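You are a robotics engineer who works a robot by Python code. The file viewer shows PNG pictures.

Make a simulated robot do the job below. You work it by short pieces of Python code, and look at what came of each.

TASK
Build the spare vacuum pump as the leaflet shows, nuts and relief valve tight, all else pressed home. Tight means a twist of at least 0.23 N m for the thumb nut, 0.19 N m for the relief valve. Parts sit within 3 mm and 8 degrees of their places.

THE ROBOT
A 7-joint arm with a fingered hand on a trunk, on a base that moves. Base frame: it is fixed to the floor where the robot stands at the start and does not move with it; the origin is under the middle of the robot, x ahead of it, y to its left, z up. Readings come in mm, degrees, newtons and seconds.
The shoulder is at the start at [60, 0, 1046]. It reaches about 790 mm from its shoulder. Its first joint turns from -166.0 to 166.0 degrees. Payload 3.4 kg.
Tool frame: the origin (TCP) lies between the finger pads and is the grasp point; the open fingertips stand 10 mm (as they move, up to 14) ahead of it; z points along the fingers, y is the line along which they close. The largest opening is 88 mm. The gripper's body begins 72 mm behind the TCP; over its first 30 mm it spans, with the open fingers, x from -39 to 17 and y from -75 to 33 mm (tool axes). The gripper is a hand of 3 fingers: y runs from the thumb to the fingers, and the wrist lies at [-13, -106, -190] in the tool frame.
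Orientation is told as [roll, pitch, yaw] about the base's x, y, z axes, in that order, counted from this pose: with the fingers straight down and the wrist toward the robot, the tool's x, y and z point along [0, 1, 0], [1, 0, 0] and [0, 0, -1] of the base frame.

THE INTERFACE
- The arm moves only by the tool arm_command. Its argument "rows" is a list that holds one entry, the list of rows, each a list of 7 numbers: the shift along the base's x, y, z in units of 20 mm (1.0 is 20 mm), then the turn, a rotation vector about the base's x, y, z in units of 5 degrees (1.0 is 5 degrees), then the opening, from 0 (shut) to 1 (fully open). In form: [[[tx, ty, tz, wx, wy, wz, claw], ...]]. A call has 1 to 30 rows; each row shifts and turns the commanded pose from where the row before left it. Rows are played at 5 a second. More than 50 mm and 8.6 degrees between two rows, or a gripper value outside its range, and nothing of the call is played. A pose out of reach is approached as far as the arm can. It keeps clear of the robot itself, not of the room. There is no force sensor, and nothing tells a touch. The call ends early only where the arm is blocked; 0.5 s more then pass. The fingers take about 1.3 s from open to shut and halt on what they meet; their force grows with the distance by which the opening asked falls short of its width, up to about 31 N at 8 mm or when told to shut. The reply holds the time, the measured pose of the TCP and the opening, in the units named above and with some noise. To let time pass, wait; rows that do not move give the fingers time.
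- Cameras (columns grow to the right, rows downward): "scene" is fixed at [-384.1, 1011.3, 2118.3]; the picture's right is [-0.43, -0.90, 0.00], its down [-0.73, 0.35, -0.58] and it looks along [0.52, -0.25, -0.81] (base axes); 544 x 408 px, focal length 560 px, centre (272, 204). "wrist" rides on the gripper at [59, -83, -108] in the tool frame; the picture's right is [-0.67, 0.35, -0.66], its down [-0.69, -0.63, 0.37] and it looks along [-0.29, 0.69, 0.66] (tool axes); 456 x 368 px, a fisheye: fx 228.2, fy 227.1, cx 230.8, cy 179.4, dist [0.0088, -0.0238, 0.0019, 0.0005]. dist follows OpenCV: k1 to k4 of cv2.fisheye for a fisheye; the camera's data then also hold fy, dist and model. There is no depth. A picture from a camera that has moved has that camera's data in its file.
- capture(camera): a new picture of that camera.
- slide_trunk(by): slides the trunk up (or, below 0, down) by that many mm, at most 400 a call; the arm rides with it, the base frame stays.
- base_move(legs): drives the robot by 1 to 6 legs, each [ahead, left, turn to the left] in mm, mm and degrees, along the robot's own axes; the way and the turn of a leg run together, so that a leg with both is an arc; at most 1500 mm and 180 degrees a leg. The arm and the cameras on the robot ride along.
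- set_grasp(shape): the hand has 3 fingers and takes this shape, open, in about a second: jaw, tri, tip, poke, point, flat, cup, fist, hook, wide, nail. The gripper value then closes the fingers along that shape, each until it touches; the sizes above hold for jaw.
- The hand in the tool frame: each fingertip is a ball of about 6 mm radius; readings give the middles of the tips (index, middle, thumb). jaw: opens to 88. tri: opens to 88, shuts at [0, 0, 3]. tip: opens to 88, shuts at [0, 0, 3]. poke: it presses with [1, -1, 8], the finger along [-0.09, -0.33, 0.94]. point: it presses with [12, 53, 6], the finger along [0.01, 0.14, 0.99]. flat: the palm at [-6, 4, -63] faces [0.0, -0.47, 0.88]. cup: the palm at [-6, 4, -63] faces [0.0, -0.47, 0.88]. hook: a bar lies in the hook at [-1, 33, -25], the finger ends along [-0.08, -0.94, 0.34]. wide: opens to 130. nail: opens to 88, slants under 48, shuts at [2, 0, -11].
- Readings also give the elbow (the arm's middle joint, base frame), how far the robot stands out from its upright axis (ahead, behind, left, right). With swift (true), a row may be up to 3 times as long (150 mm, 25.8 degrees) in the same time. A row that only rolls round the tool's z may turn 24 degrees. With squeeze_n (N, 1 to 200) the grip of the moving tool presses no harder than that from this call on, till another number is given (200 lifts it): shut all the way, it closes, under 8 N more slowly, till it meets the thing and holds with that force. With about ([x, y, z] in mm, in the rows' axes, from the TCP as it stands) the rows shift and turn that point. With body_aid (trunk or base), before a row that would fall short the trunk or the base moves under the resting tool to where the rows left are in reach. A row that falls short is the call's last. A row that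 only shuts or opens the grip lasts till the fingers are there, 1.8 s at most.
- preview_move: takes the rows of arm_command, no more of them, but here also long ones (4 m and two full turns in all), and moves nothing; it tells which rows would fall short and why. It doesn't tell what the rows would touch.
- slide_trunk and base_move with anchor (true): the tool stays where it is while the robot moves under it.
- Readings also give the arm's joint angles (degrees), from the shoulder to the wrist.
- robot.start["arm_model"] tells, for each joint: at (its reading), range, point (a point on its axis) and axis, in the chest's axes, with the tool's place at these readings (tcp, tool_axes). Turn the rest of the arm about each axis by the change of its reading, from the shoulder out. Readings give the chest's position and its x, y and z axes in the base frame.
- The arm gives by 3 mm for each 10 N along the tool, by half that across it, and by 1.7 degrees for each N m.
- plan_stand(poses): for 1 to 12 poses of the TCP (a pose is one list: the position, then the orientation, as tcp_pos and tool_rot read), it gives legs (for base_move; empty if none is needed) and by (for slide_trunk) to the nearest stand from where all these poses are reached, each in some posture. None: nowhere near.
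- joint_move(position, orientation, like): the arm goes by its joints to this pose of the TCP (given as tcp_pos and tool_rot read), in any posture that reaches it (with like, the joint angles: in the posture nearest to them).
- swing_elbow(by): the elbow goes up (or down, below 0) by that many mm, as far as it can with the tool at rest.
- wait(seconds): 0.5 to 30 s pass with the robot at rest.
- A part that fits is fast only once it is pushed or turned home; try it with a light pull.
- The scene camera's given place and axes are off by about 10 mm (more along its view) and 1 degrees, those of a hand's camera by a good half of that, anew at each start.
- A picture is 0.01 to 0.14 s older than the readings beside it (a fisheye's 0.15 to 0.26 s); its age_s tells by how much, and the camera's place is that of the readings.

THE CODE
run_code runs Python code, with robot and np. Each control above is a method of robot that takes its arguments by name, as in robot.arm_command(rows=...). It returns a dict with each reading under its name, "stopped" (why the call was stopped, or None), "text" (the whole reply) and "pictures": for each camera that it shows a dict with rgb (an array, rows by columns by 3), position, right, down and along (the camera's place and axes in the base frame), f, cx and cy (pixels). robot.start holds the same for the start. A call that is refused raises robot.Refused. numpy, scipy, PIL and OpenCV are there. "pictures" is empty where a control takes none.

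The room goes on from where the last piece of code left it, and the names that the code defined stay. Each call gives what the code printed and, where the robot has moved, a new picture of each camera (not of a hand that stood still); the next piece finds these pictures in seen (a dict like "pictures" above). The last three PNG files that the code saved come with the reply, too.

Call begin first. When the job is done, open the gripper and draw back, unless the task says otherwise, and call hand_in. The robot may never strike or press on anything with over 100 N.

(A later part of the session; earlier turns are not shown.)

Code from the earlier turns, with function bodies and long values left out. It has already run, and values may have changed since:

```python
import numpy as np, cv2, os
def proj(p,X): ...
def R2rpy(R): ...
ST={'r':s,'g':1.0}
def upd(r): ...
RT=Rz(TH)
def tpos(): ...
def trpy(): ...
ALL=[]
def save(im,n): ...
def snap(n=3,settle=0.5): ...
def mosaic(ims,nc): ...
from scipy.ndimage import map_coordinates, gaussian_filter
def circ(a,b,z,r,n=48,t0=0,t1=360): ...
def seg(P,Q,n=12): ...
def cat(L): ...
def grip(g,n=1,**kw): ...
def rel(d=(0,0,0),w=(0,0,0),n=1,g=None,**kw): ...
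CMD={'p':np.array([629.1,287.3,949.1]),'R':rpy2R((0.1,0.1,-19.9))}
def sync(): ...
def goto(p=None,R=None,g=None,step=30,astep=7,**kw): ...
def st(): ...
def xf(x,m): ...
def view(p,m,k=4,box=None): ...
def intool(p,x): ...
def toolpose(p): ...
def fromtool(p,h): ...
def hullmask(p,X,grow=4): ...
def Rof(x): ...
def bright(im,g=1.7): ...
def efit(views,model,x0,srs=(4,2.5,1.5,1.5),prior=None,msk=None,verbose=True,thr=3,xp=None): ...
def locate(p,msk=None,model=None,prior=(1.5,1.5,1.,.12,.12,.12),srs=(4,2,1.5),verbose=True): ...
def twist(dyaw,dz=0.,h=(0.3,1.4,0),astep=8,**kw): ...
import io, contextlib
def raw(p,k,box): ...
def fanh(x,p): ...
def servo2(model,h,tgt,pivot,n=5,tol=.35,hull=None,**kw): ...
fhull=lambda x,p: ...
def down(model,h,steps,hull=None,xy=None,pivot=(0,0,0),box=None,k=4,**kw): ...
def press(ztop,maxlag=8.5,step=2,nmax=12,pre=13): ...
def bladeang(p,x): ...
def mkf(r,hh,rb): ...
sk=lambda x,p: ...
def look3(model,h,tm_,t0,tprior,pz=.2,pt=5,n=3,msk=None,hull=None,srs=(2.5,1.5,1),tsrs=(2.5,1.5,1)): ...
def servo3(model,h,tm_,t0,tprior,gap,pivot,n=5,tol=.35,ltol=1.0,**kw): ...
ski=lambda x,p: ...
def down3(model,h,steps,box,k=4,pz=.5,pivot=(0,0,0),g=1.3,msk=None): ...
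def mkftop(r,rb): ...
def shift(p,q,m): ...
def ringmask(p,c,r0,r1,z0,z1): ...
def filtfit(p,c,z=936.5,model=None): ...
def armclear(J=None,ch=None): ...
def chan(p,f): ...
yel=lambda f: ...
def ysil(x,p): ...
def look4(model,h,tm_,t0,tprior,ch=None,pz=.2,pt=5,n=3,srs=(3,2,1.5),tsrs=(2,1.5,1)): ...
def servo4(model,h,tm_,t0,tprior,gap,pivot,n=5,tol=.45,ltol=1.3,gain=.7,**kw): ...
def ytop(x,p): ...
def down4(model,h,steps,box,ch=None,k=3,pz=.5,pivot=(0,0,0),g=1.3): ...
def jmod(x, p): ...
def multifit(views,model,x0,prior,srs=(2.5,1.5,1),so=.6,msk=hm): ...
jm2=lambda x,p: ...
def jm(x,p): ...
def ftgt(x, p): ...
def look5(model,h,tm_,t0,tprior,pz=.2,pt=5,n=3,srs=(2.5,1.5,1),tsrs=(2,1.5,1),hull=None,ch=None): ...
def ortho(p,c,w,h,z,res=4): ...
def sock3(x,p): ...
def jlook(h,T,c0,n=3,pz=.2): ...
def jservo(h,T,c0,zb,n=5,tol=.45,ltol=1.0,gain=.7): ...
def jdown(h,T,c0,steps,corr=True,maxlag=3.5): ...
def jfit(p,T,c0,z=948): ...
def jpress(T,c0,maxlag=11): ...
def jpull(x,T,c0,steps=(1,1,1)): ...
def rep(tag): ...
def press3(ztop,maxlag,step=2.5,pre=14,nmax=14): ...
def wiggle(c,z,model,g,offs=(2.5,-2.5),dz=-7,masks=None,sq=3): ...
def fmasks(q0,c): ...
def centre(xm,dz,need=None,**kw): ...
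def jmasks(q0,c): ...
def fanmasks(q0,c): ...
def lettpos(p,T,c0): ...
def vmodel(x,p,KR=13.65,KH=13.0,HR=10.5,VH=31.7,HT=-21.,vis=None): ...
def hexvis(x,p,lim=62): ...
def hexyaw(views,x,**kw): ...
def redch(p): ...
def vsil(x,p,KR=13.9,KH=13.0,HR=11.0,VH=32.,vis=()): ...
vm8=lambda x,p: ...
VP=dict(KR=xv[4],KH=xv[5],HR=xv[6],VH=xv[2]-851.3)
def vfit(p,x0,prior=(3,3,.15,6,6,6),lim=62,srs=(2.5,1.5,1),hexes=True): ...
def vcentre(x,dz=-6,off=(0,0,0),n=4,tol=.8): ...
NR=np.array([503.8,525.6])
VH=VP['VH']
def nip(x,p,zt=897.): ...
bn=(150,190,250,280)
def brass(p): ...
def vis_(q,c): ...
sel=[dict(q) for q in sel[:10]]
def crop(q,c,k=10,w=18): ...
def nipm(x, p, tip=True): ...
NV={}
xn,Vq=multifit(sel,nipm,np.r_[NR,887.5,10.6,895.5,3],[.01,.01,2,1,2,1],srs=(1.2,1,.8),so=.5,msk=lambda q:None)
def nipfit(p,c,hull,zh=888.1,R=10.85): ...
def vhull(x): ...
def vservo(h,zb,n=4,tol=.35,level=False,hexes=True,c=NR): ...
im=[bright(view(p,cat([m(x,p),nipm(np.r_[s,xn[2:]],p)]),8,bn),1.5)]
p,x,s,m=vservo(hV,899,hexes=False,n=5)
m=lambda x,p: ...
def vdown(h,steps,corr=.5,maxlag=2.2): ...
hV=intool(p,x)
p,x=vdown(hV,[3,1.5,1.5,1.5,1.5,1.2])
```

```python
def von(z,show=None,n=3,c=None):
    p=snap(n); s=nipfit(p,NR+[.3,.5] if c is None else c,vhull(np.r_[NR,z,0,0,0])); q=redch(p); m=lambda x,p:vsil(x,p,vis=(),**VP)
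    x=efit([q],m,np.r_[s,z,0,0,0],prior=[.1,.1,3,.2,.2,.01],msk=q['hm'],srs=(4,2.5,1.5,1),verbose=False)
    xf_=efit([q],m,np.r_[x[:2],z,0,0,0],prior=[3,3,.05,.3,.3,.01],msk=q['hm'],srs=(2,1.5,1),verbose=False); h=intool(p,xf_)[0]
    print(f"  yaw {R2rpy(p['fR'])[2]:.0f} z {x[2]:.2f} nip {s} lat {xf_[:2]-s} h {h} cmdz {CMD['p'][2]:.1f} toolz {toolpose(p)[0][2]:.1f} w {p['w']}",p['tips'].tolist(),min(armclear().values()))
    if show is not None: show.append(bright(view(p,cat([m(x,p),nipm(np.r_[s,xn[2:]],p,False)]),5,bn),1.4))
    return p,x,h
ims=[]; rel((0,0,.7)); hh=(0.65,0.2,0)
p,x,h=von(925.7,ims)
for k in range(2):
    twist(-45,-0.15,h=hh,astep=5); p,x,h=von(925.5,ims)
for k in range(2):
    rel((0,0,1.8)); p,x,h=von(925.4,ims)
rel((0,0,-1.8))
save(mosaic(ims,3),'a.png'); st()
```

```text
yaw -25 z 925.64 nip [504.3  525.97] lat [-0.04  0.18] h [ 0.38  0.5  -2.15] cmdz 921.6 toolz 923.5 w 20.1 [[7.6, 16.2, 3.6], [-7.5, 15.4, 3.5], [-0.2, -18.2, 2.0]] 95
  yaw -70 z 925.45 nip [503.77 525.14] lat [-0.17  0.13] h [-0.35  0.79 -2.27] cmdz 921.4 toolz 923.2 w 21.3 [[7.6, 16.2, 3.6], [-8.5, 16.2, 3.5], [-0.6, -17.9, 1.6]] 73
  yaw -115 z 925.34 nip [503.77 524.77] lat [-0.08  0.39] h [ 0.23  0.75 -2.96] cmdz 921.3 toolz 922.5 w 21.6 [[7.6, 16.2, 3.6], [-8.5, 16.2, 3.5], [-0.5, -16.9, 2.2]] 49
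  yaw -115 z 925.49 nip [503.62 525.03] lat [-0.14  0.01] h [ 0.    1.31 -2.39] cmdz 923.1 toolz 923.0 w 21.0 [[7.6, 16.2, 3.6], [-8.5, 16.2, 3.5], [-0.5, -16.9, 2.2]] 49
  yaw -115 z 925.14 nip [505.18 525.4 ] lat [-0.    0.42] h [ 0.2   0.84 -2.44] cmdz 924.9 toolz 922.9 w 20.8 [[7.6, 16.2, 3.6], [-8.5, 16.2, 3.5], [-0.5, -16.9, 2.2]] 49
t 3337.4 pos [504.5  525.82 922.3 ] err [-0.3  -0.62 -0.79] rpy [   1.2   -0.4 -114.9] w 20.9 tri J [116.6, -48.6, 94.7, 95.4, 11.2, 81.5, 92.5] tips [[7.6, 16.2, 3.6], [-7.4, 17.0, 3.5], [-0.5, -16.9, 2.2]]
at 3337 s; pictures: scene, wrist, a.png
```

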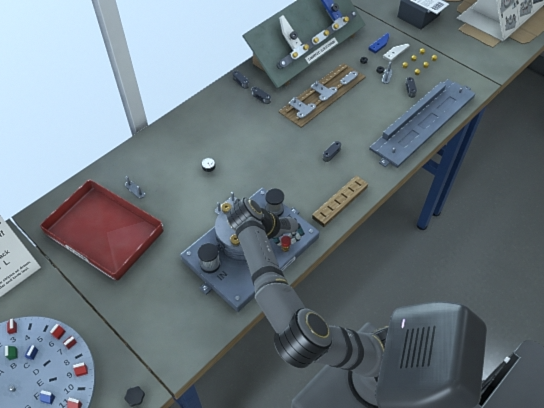

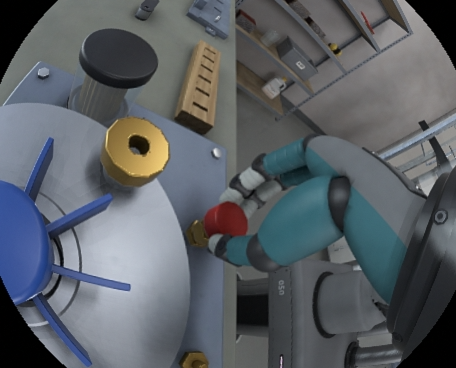

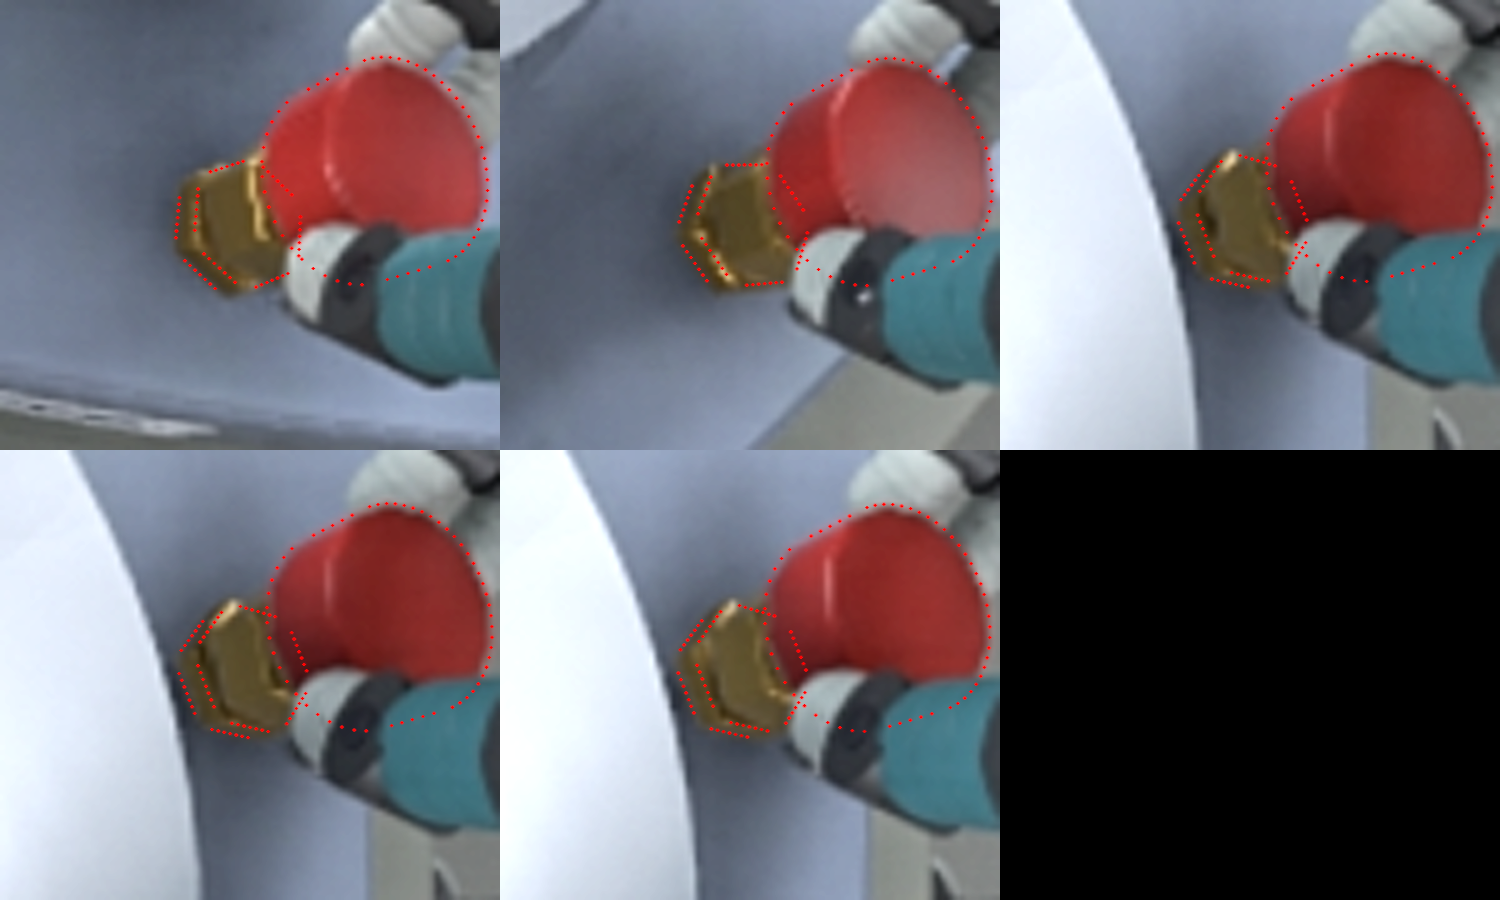

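```python
grip(0.32,2); grip(0.43,3); twist(92,0,h=hh,astep=6); goto(None,(0,0,-23)); st()
def vrec(z,want=(0.3,0.6,-2.4),tol=.8,n=3,show=None):
    for i in range(n):
        p,x,h=von(z,show if i==0 else None,n=2); d=toolpose(p)[1]@(h-np.array(want))
        if np.abs(d).max()<tol or i==n-1: break
        rel(np.clip(d*.8,-3,3))
    return p,x,h
def vrun(z,n,ang=80,sq=10):
    ims=[]; hh=(0.3,0.6,0)
    for k in range(n):
        with contextlib.redirect_stdout(io.StringIO()) as f:
            p,x,h=vrec(z,show=ims); zm=x[2]; z=0.6*z+0.4*zm
            grip(0.36,1); grip(0,1,squeeze_n=sq); grip(0,2); y0=trpy()[2]
            twist(-ang,-ang/360*1.25,h=hh,astep=6); upd(robot.wait(seconds=.5)); y1=trpy()[2]; info=(ST['r']['grip_width'],ST['r']['fingertips']); cl=min(armclear().values())
            grip(0.32,1); grip(0.43,2); y2=trpy()[2]; T=np.array(ST['r']['fingertips'])
            if ST['bad'] or T[0,1]-T[2,1]<42: print('BAD'); ok=False
            else: twist(ang,0,h=hh,astep=7); ok=True
            z-=ang/360*1.25
        print(k,'z',round(zm,2),'h',h,'yaw',round(y0,1),round(y1,1),round(y2,1),info,cl,[l for l in f.getvalue().split('\n') if '!!' in l or 'BAD' in l or 'STOP' in l])
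        if not ok: break
    p,x,h=von(z,ims); save(mosaic(ims,4),'a.png'); return x[2]
z=vrun(925.3,4)
```

```text
t 3344.5 pos [504.61 525.56 922.7 ] err [-0.25  0.1  -0.39] rpy [ -0.1  -0.1 -23.2] w 37.1 tri J [52.2, -14.8, 40.1, 127.3, 4.0, 27.7, 9.6] tips [[7.9, 24.6, 3.6], [-7.4, 24.5, 3.8], [-0.2, -25.0, 1.9]]
0 z 925.1 h [ 0.94  0.86 -2.42] yaw -23.1 -102.7 -102.8 (20.6, [[8.1, 16.6, 3.2], [-7.5, 16.2, 3.0], [0.3, -17.4, 2.3]]) 57 []
1 z 925.03 h [-0.43  0.61 -2.13] yaw -23.0 -102.8 -102.7 (21.8, [[7.1, 17.9, 3.3], [-8.5, 16.7, 2.8], [0.9, -16.6, 3.1]]) 56 []
2 z 924.52 h [ 0.21  0.38 -2.31] yaw -22.9 -102.5 -102.4 (22.3, [[6.4, 15.7, 2.3], [-9.0, 16.9, 3.4], [0.1, -17.5, 2.2]]) 55 []
3 z 924.34 h [-0.5   0.51 -2.51] yaw -22.5 -102.8 -102.8 (21.6, [[8.1, 16.0, 3.4], [-8.7, 16.8, 2.9], [0.9, -17.4, 2.2]]) 55 []
  yaw -23 z 924.25 nip [504.01 525.05] lat [0.13 0.06] h [-0.03  0.92 -1.3 ] cmdz 920.9 toolz 922.8 w 36.1 [[6.2, 25.2, 3.7], [-7.2, 24.2, 1.9], [-0.7, -24.7, 1.7]] 94
at 3397 s; pictures: scene, wrist, a.png
```

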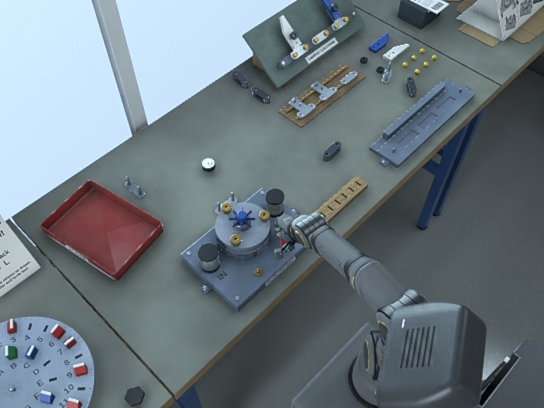

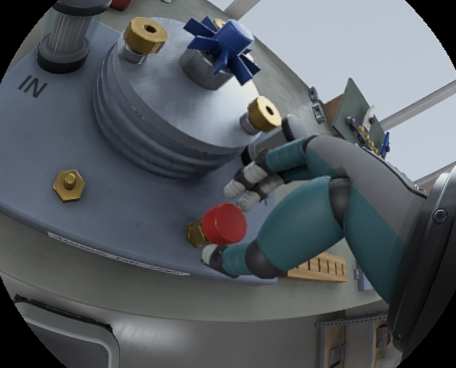

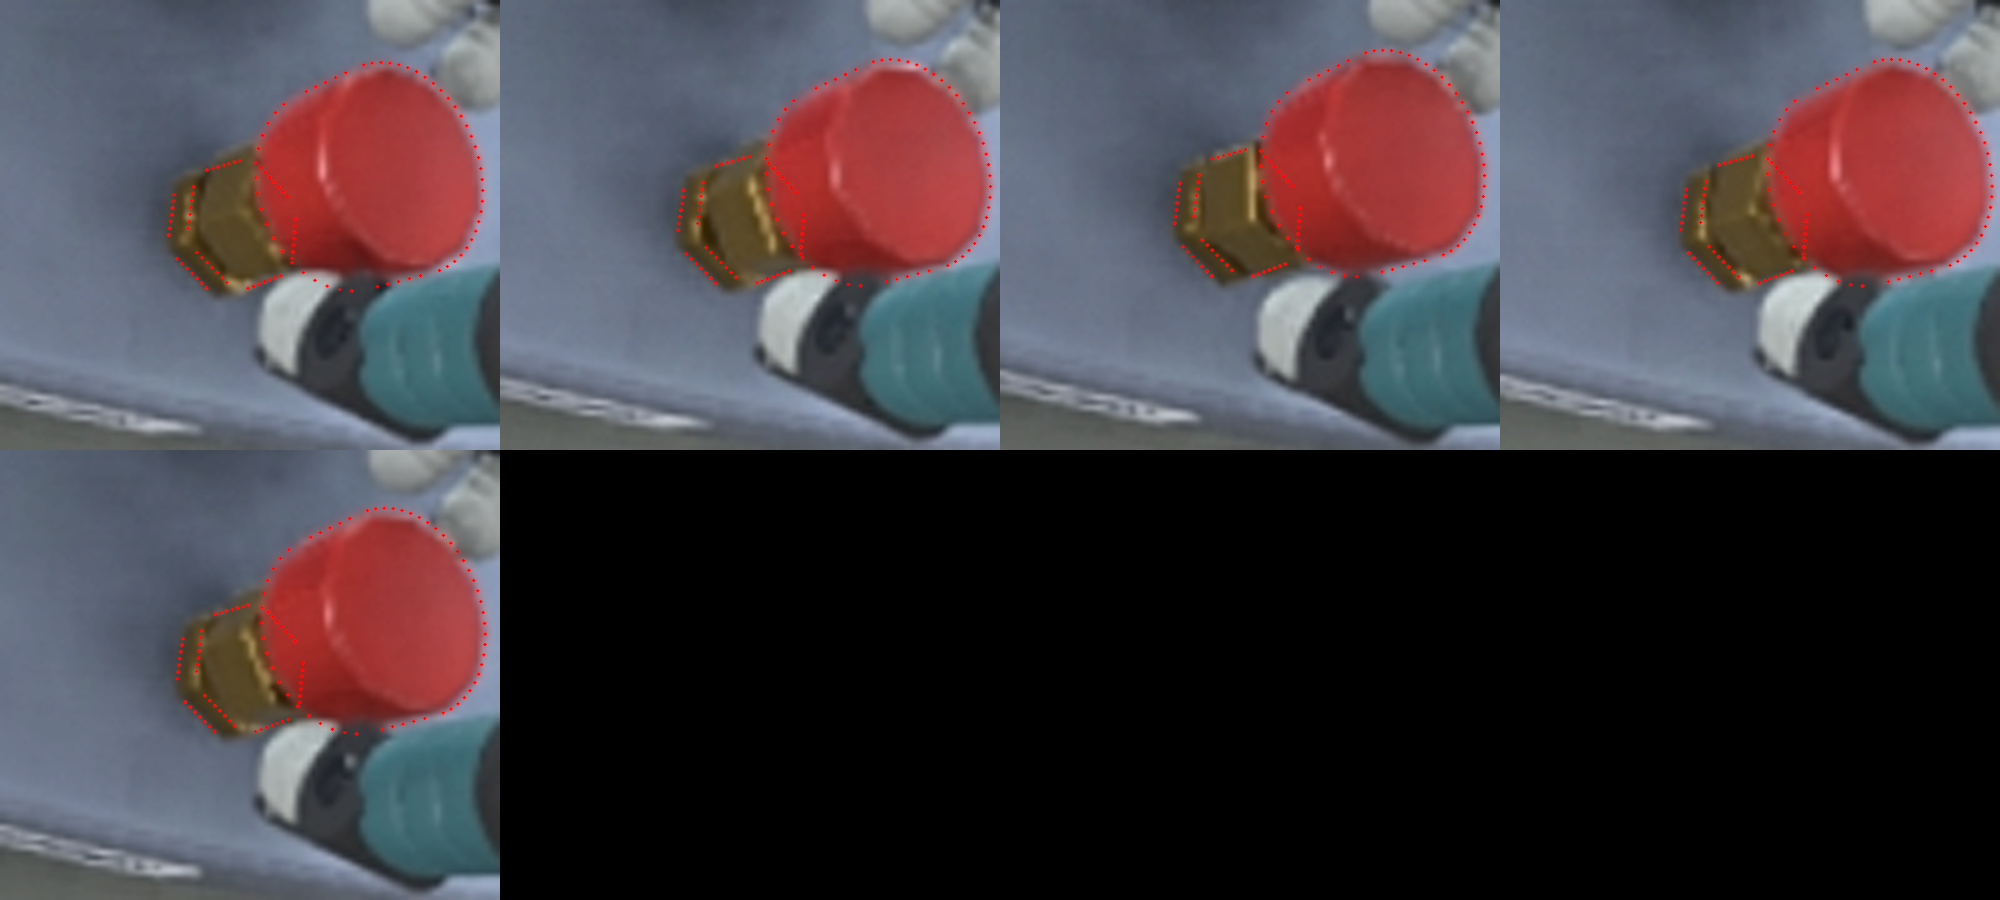

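```python
z=vrun(924.2,8)
```

```text
0 z 924.41 h [-0.06  0.86 -2.2 ] yaw -22.7 -102.5 -102.5 (22.9, [[7.0, 16.5, 3.1], [-7.6, 15.6, 3.4], [-0.3, -16.8, 1.6]]) 55 []
1 z 923.9 h [ 0.29  0.22 -2.82] yaw -22.6 -102.4 -102.3 (20.8, [[6.6, 16.3, 2.8], [-7.7, 15.1, 3.2], [0.6, -16.6, 2.7]]) 54 []
2 z 923.84 h [-0.41  0.88 -2.45] yaw -22.2 -102.4 -102.4 (21.4, [[8.7, 17.4, 3.4], [-8.0, 16.5, 2.6], [0.4, -17.1, 2.5]]) 54 []
3 z 923.15 h [ 0.    0.72 -2.18] yaw -22.2 -102.3 -102.0 (21.5, [[8.5, 17.7, 3.3], [-7.0, 17.9, 3.0], [-0.4, -15.9, 1.8]]) 55 []
4 z 923.13 h [ 0.45  0.74 -2.91] yaw -22.5 -102.2 -102.1 (19.3, [[7.4, 16.2, 4.5], [-8.2, 15.6, 3.0], [-0.6, -17.3, 3.3]]) 54 []
5 z 922.8 h [ 0.34 -0.2  -2.17] yaw -22.1 -102.1 -102.0 (20.7, [[7.9, 14.4, 4.3], [-7.9, 16.0, 2.4], [0.2, -18.4, 1.8]]) 54 []
6 z 922.37 h [ 0.06  0.86 -2.67] yaw -21.8 -102.1 -101.8 (22.4, [[7.0, 16.8, 3.0], [-7.2, 17.0, 2.5], [0.9, -17.2, 1.7]]) 55 []
7 z 922.21 h [-0.21  0.8  -2.54] yaw -21.9 -101.9 -101.9 (21.9, [[7.5, 16.1, 3.0], [-7.4, 14.8, 2.4], [0.5, -17.1, 1.6]]) 53 []
  yaw -22 z 922.29 nip [504.32 524.82] lat [ 0.27 -0.11] h [ 0.93  1.68 -2.18] cmdz 915.6 toolz 919.7 w 36.1 [[6.2, 25.0, 2.6], [-8.3, 25.4, 3.9], [-0.6, -24.6, 2.0]] 93
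at 3502 s; pictures: scene, wrist, a.png
```

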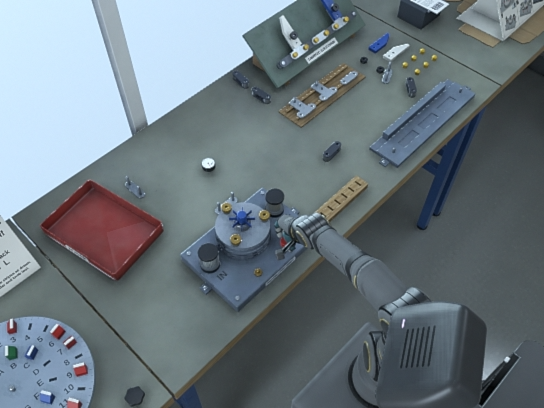

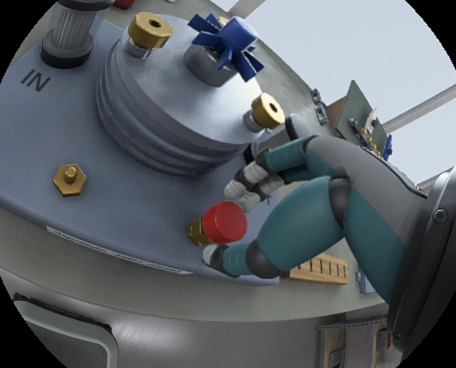

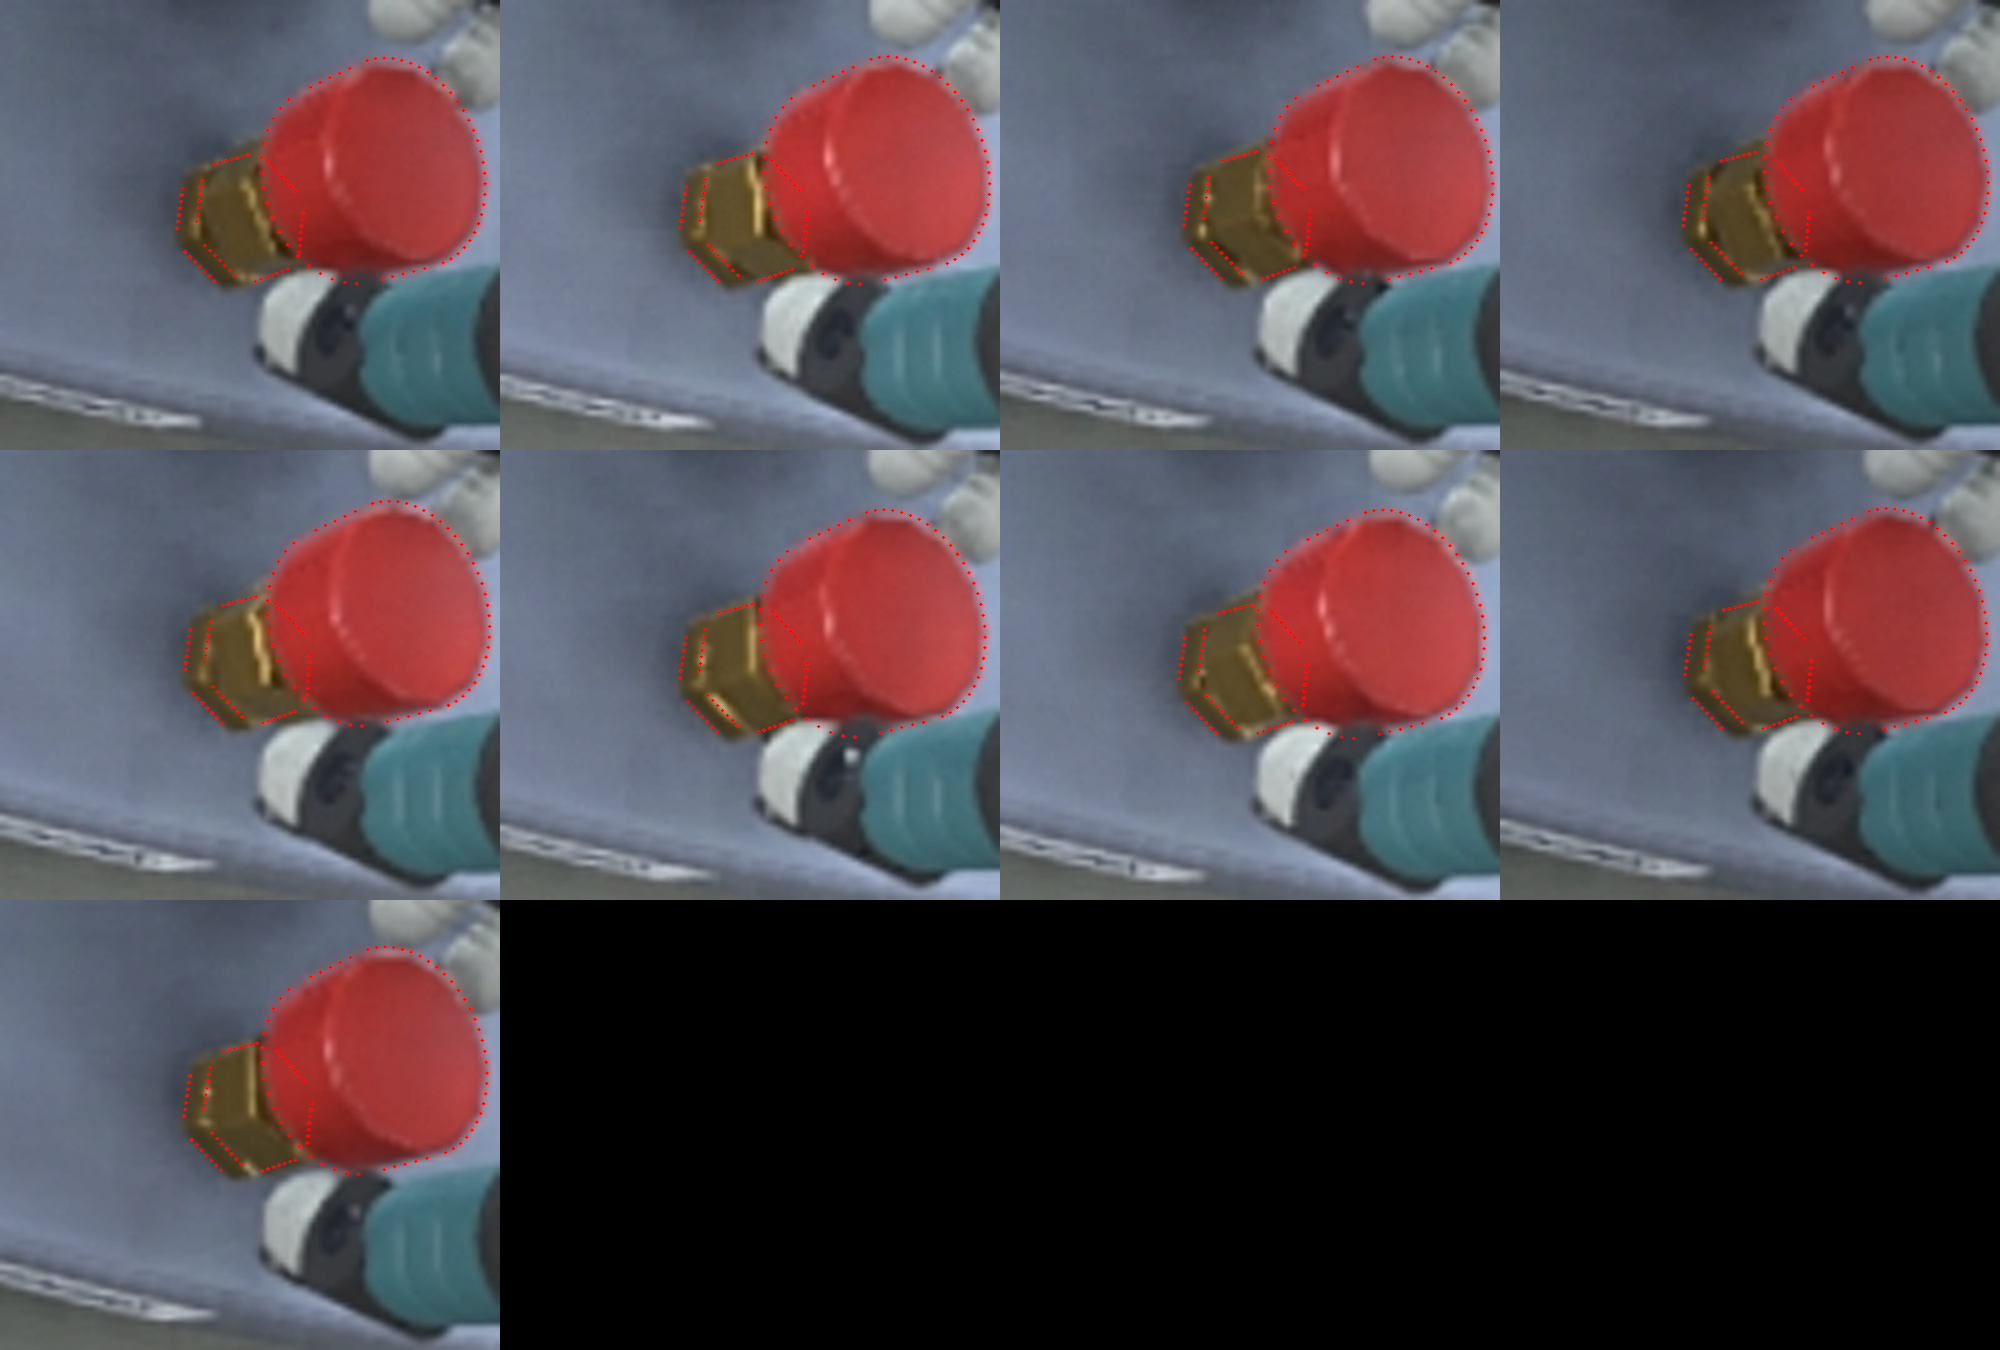

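```python
sync(); z=vrun(922.1,4)
```

```text
0 z 921.9 h [-0.61  0.41 -3.31] yaw -21.7 -101.5 -101.8 (20.2, [[8.3, 12.9, 2.6], [-6.0, 16.0, 3.7], [3.4, -15.0, 1.6]]) 53 []
1 z 921.71 h [ 0.33  0.38 -2.16] yaw -21.7 -101.7 -101.8 (21.4, [[8.1, 15.1, 3.5], [-6.9, 16.7, 2.6], [1.7, -16.6, 2.4]]) 53 []
2 z 921.73 h [ 0.19  0.64 -2.28] yaw -21.7 -101.5 -101.6 (21.0, [[7.2, 12.2, 1.5], [-7.1, 16.5, 2.8], [4.6, -13.9, 2.1]]) 52 []
3 z 921.82 h [-0.2   0.55 -2.21] yaw -21.6 -101.3 -101.5 (21.0, [[7.5, 12.2, 2.8], [-6.5, 18.4, 4.4], [0.9, -16.1, 1.5]]) 54 []
  yaw -22 z 921.80 nip [504.3  526.04] lat [ 0.2  -0.51] h [-0.24  0.47 -1.98] cmdz 919.4 toolz 919.3 w 37.9 [[7.5, 24.9, 3.2], [-6.7, 24.8, 3.3], [-0.3, -24.7, 2.0]] 93
at 3554 s; pictures: scene, wrist, a.png
```

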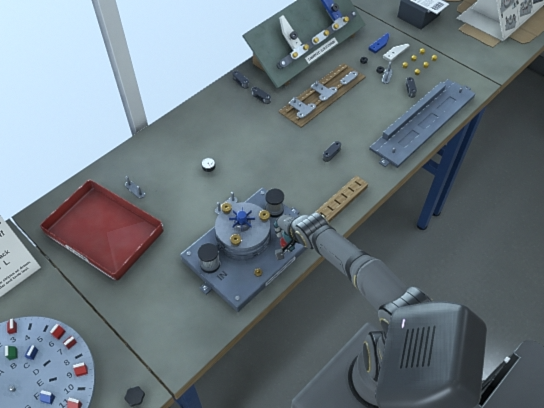

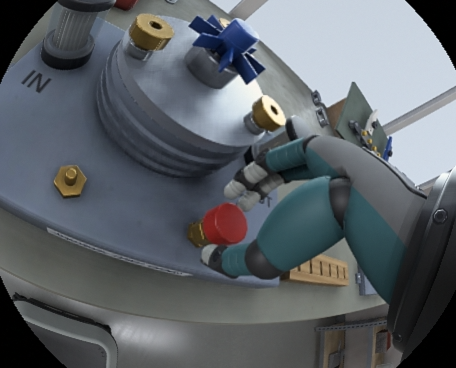

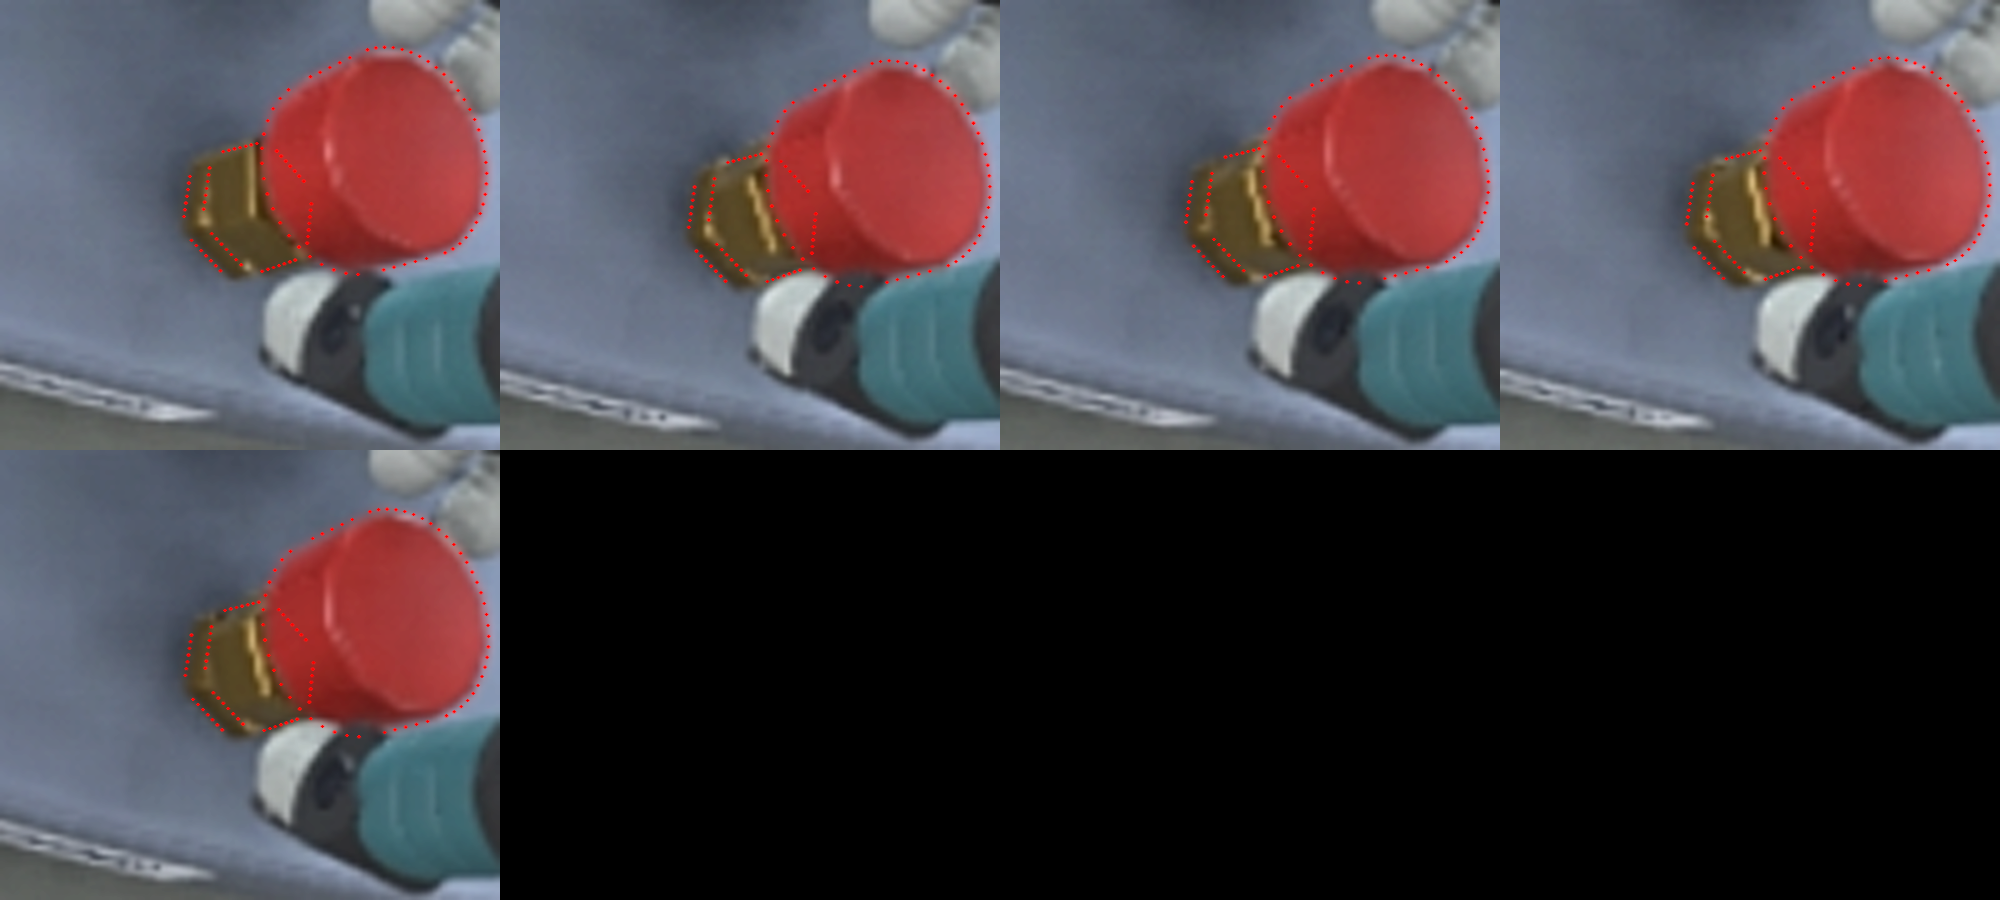

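```python
def vprobe(z,n=4):
    p=snap(n); q=dict(p); X=vhull(np.r_[NR,z,0,0,0]); locate(q,hullmask(p,X),prior=(3,3,3,1,1,1),srs=(4,2,1.5,1),verbose=False)
    tp,Rp=toolpose(q); return p,R2rpy(Rp)[2],Rp.T@(np.r_[NR,z]-tp)
def vtight(z,ang,sq,want=(-0.4,1.0,-2.2),nseg=3,show=None):
    hh=(want[0],want[1],0)
    with contextlib.redirect_stdout(io.StringIO()): pb,xb,h0=vrec(z,want=want,tol=.55,n=4)
    print('start h',h0); p,y0,h0=vprobe(z)
    grip(0.37,1); grip(0,1,squeeze_n=sq); grip(0,3); log=[]; tot=0
    for i in range(nseg):
        twist(-ang/nseg,0,h=hh,astep=3); tot+=ang/nseg; p,y,h=vprobe(z); log.append((y+tot,h,p,trpy()[2]+tot))
        if np.abs(h-h0)[:2].max()>4.5: break
    if show is not None: show.append(bright(raw(p,5,bn),1.4))
    grip(0.33,1); grip(0.44,2); T=np.array(ST['r']['fingertips'])
    p2,y2,h2=vprobe(z); r2=trpy()[2]+tot
    print(f'  {ang} deg {sq} N {ST["r"]["shape"]}: T',[round((l[0]-(y2+tot)+0.022*(l[1]-h2)[0])/1.7,2) for l in log],'by readings',[round((l[3]-r2)/1.7,2) for l in log],'dh',h-h2,'w',p['w'],p['tips'].tolist())
    assert T[0,1]-T[2,1]>42
    twist(tot,0,h=hh); pa,x,_=von(z,show); return p,p2
rel((0,0,65),n=5); upd(robot.set_grasp(shape='jaw')); grip(0.44,3); st()
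T=np.array(ST['r']['fingertips']); assert 42<T[0,1]-T[2,1]<56
rel((0,0,-45),n=5); p,x,h=von(921.8); d=toolpose(p)[1]@(h-np.array([-.4,1,-2.2])); print(d); rel(d,n=4)
ims=[]; pl,pr=vtight(921.8,30,200,show=ims); save(mosaic(ims,2),'a.png')
```

```text
t 3558.7 pos [502.9  525.56 983.5 ] err [ 0.74  1.42 -0.87] rpy [  0.   -0.2 -21.5] w 38.2 jaw J [39.0, -16.7, 26.2, 119.1, 2.4, 39.2, 8.2] tips [[5.1, 25.4, 3.3], [-8.5, 24.9, 3.0], [0.6, -25.7, 3.1]]
Traceback (most recent call last):
  File "code303", line 21, in <module>
    rel((0,0,-45),n=5); p,x,h=von(921.8); d=toolpose(p)[1]@(h-np.array([-.4,1,-2.2])); print(d); rel(d,n=4)
    ~~~^^^^^^^^^^^^^^^
  File "code42", line 6, in rel
    return play([list(map(float,[*(B(d)/n/20),*(B(w)/n/5),ST['g']]))]*n,**kw)
  File "code43", line 10, in play
    CMD['p']=CMD['p']+T(w[:3])*20; CMD['R']=Rot.from_rotvec(T(w[3:6])*5,degrees=True).as_matrix()@CMD['R']
                      ~^^^^^^^
TypeError: 'numpy.ndarray' object is not callable
at 3560 s; pictures: scene, wrist
```

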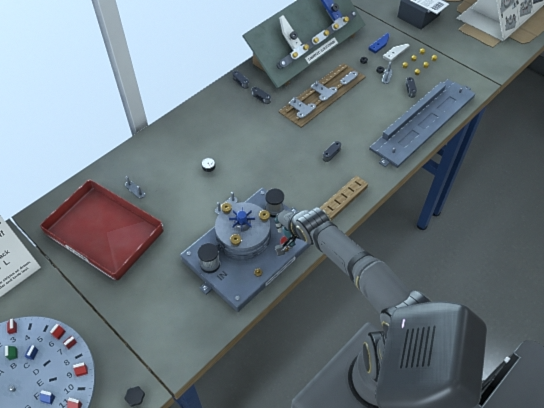

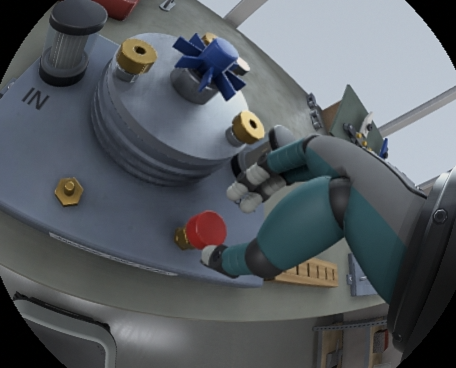

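```python
import linecache
def T(x): return RT.T@np.asarray(x,float)
upd(robot.wait(seconds=.5)); sync(); st()
p,x,h=von(921.8); d=toolpose(p)[1]@(h-np.array([-.4,1,-2.2])); print(d); assert abs(d[2])<25 and np.hypot(*d[:2])<5; rel(d,n=4)
ims=[]; pl,pr=vtight(921.8,30,200,show=ims); save(mosaic(ims,2),'a.png')
```

```text
t 3560.7 pos [503.69 525.38 938.7 ] err [0. 0. 0.] rpy [  0.   -0.2 -21.5] w 38.2 jaw J [39.4, -14.5, 27.8, 125.7, 0.4, 30.5, 10.5] tips [[5.1, 25.4, 3.3], [-8.5, 24.9, 3.0], [0.6, -25.7, 3.1]]
  yaw -21 z 921.94 nip [504.64 525.99] lat [-0.14 -0.16] h [ 0.09  0.9  17.63] cmdz 938.7 toolz 939.4 w 38.2 [[5.1, 25.4, 3.3], [-8.5, 24.9, 3.0], [0.6, -25.7, 3.1]] 107
[  0.13   0.47 -19.83]
start h [-0.97  1.8  -2.21]
  30 deg 200 N jaw: T [np.float64(0.63), np.float64(0.55), np.float64(0.03)] by readings [np.float64(0.53), np.float64(0.47), np.float64(0.06)] dh [-0.9  -7.65 -0.71] w 6.4 [[3.9, 9.1, 2.6], [-5.0, 8.9, 3.1], [11.7, 14.8, -10.3]]
  yaw -22 z 921.44 nip [503.75 525.86] lat [-0.05  0.24] h [ 1.88  1.09 -2.36] cmdz 919.3 toolz 919.4 w 38.5 [[5.3, 25.9, 3.0], [-8.6, 26.0, 3.0], [0.0, -25.1, 3.0]] 95
at 3582 s; pictures: scene, wrist, a.png
```

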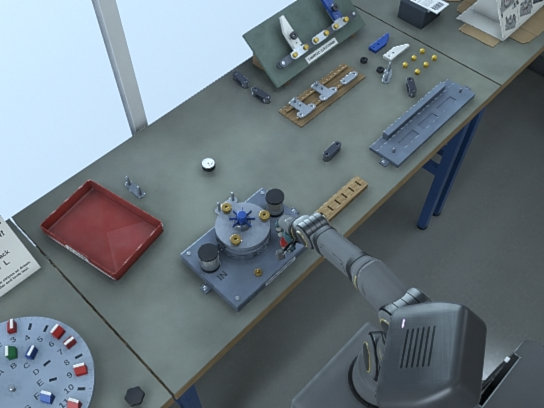

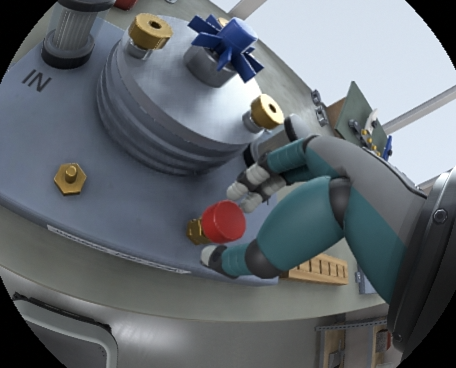

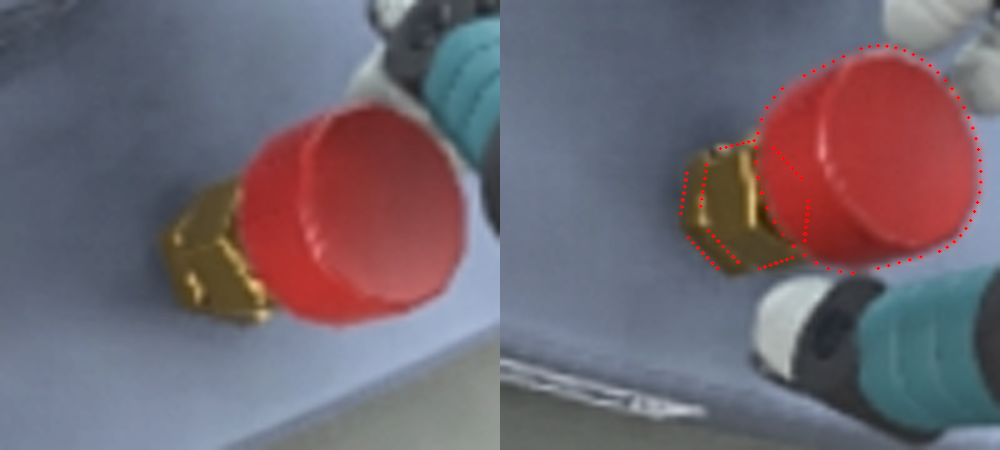

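```python
def vhexyaw(p,z=921.7):
    s=nipfit(p,NR+[.3,.5],vhull(np.r_[NR,z,0,0,0])); g=cv2.cvtColor(p['rgb'],cv2.COLOR_RGB2GRAY).astype(np.float32); sc=[]; ys=np.arange(0,60,1.)
    for y in ys:
        xx=np.r_[s,z,0,0,y]; P=[]
        for k in hexvis(xx,p,50):
            A_=10.6*np.array([np.cos(np.radians(60*k)),np.sin(np.radians(60*k)),0]); B_=10.6*np.array([np.cos(np.radians(60*k+60)),np.sin(np.radians(60*k+60)),0])
            P.append(seg(A_,B_,10))
        X=xf(xx,cat(P))[0]; uv=[proj(p,X+[0,0,dz]) for dz in np.arange(-24,-17,.5)]
        sc.append(max(map_coordinates(g,u[:,::-1].T,order=1).mean() for u in uv))
    return ys[int(np.argmax(sc))]
pb=ALL[-1]; ims=[bright(raw(pb,6,bn),1.4)]; print('hex',vhexyaw(pb))
pl,pr=vtight(921.7,15,200,want=(0.0,1.0,-2.2)); pa=ALL[-1]; print('hex',vhexyaw(pa))
save(np.hstack(ims+[bright(raw(pl,6,bn),1.4),bright(raw(pa,6,bn),1.4)]),'a.png')
```

```text
hex 24.0
start h [-0.32  0.85 -2.86]
  15 deg 200 N jaw: T [np.float64(-0.04), np.float64(0.09), np.float64(0.22)] by readings [np.float64(0.06), np.float64(0.12), np.float64(0.35)] dh [-1.78  0.62 -0.53] w 16.6 [[5.2, 15.1, 2.8], [-8.2, 16.0, 2.5], [-3.3, -16.0, 1.6]]
  yaw -21 z 921.92 nip [503.78 525.34] lat [ 0.03 -0.12] h [ 0.29  0.37 -2.34] cmdz 918.3 toolz 919.4 w 38.9 [[4.7, 24.8, 3.4], [-8.6, 24.8, 3.2], [0.2, -24.8, 1.8]] 92
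hex 23.0
at 3597 s; pictures: scene, wrist, a.png
```

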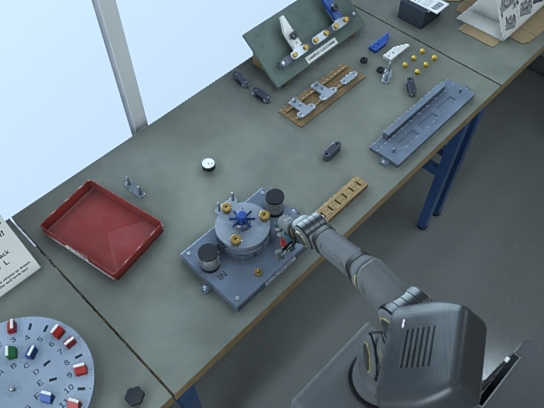

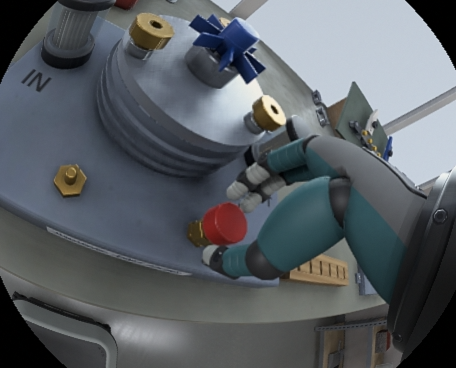

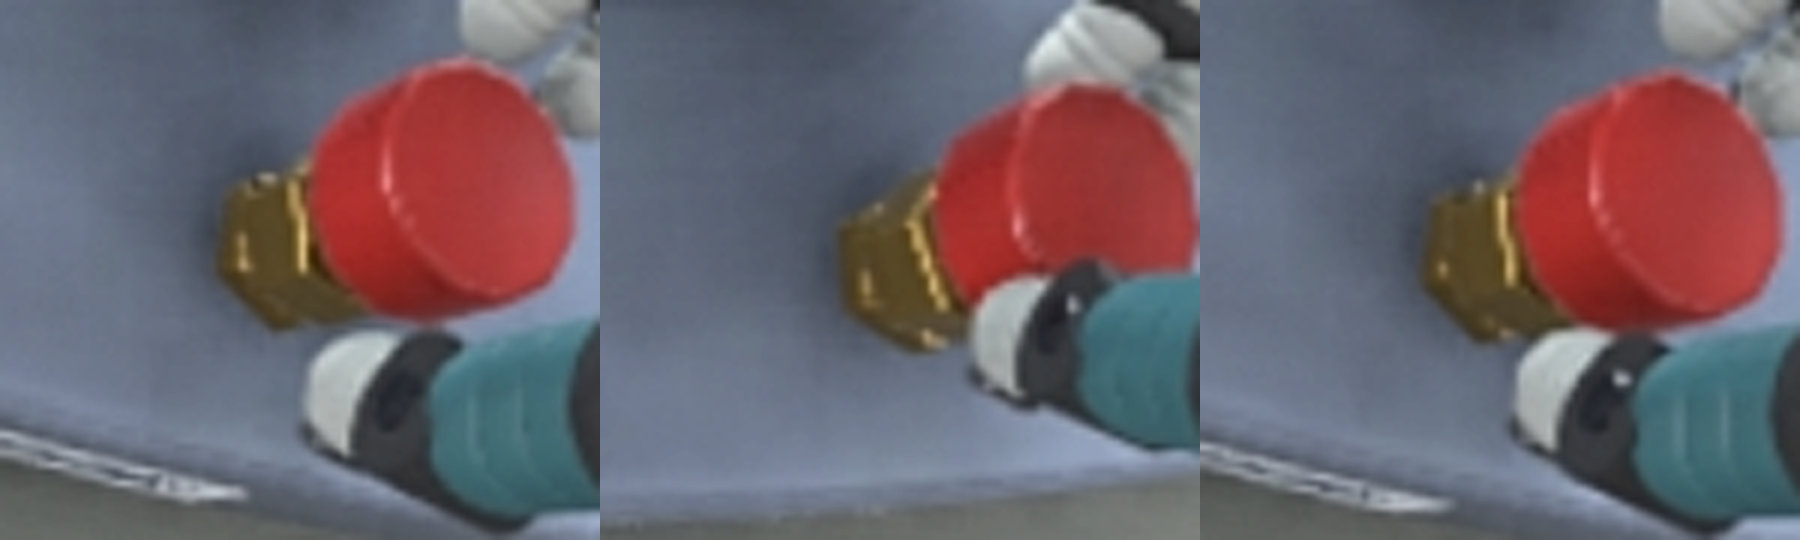

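```python
pb=ALL[-1]; ims=[bright(raw(pb,6,bn),1.4)]; print('hex',vhexyaw(pb))
pl,pr=vtight(921.7,28,200,want=(-0.2,1.0,-2.2),nseg=4); pa=ALL[-1]; print('hex',vhexyaw(pa))
save(np.hstack(ims+[bright(raw(pl,6,bn),1.4),bright(raw(pa,6,bn),1.4)]),'a.png')
```

```text
hex 23.0
start h [-0.04  1.14 -2.26]
  28 deg 200 N jaw: T [np.float64(0.11), np.float64(0.47), np.float64(0.67), np.float64(0.86)] by readings [np.float64(0.18), np.float64(0.53), np.float64(0.65), np.float64(0.88)] dh [-4.3   0.04 -0.54] w 15.5 [[5.8, 13.1, 3.3], [-9.9, 15.7, 2.6], [-5.9, -15.9, 1.6]]
  yaw -22 z 921.60 nip [504.36 526.53] lat [0.08 0.13] h [ 0.2   0.54 -3.05] cmdz 918.3 toolz 918.6 w 38.2 [[4.1, 25.6, 2.6], [-8.8, 24.5, 3.2], [0.4, -26.0, 3.3]] 93
hex 23.0
at 3614 s; pictures: scene, wrist, a.png
```

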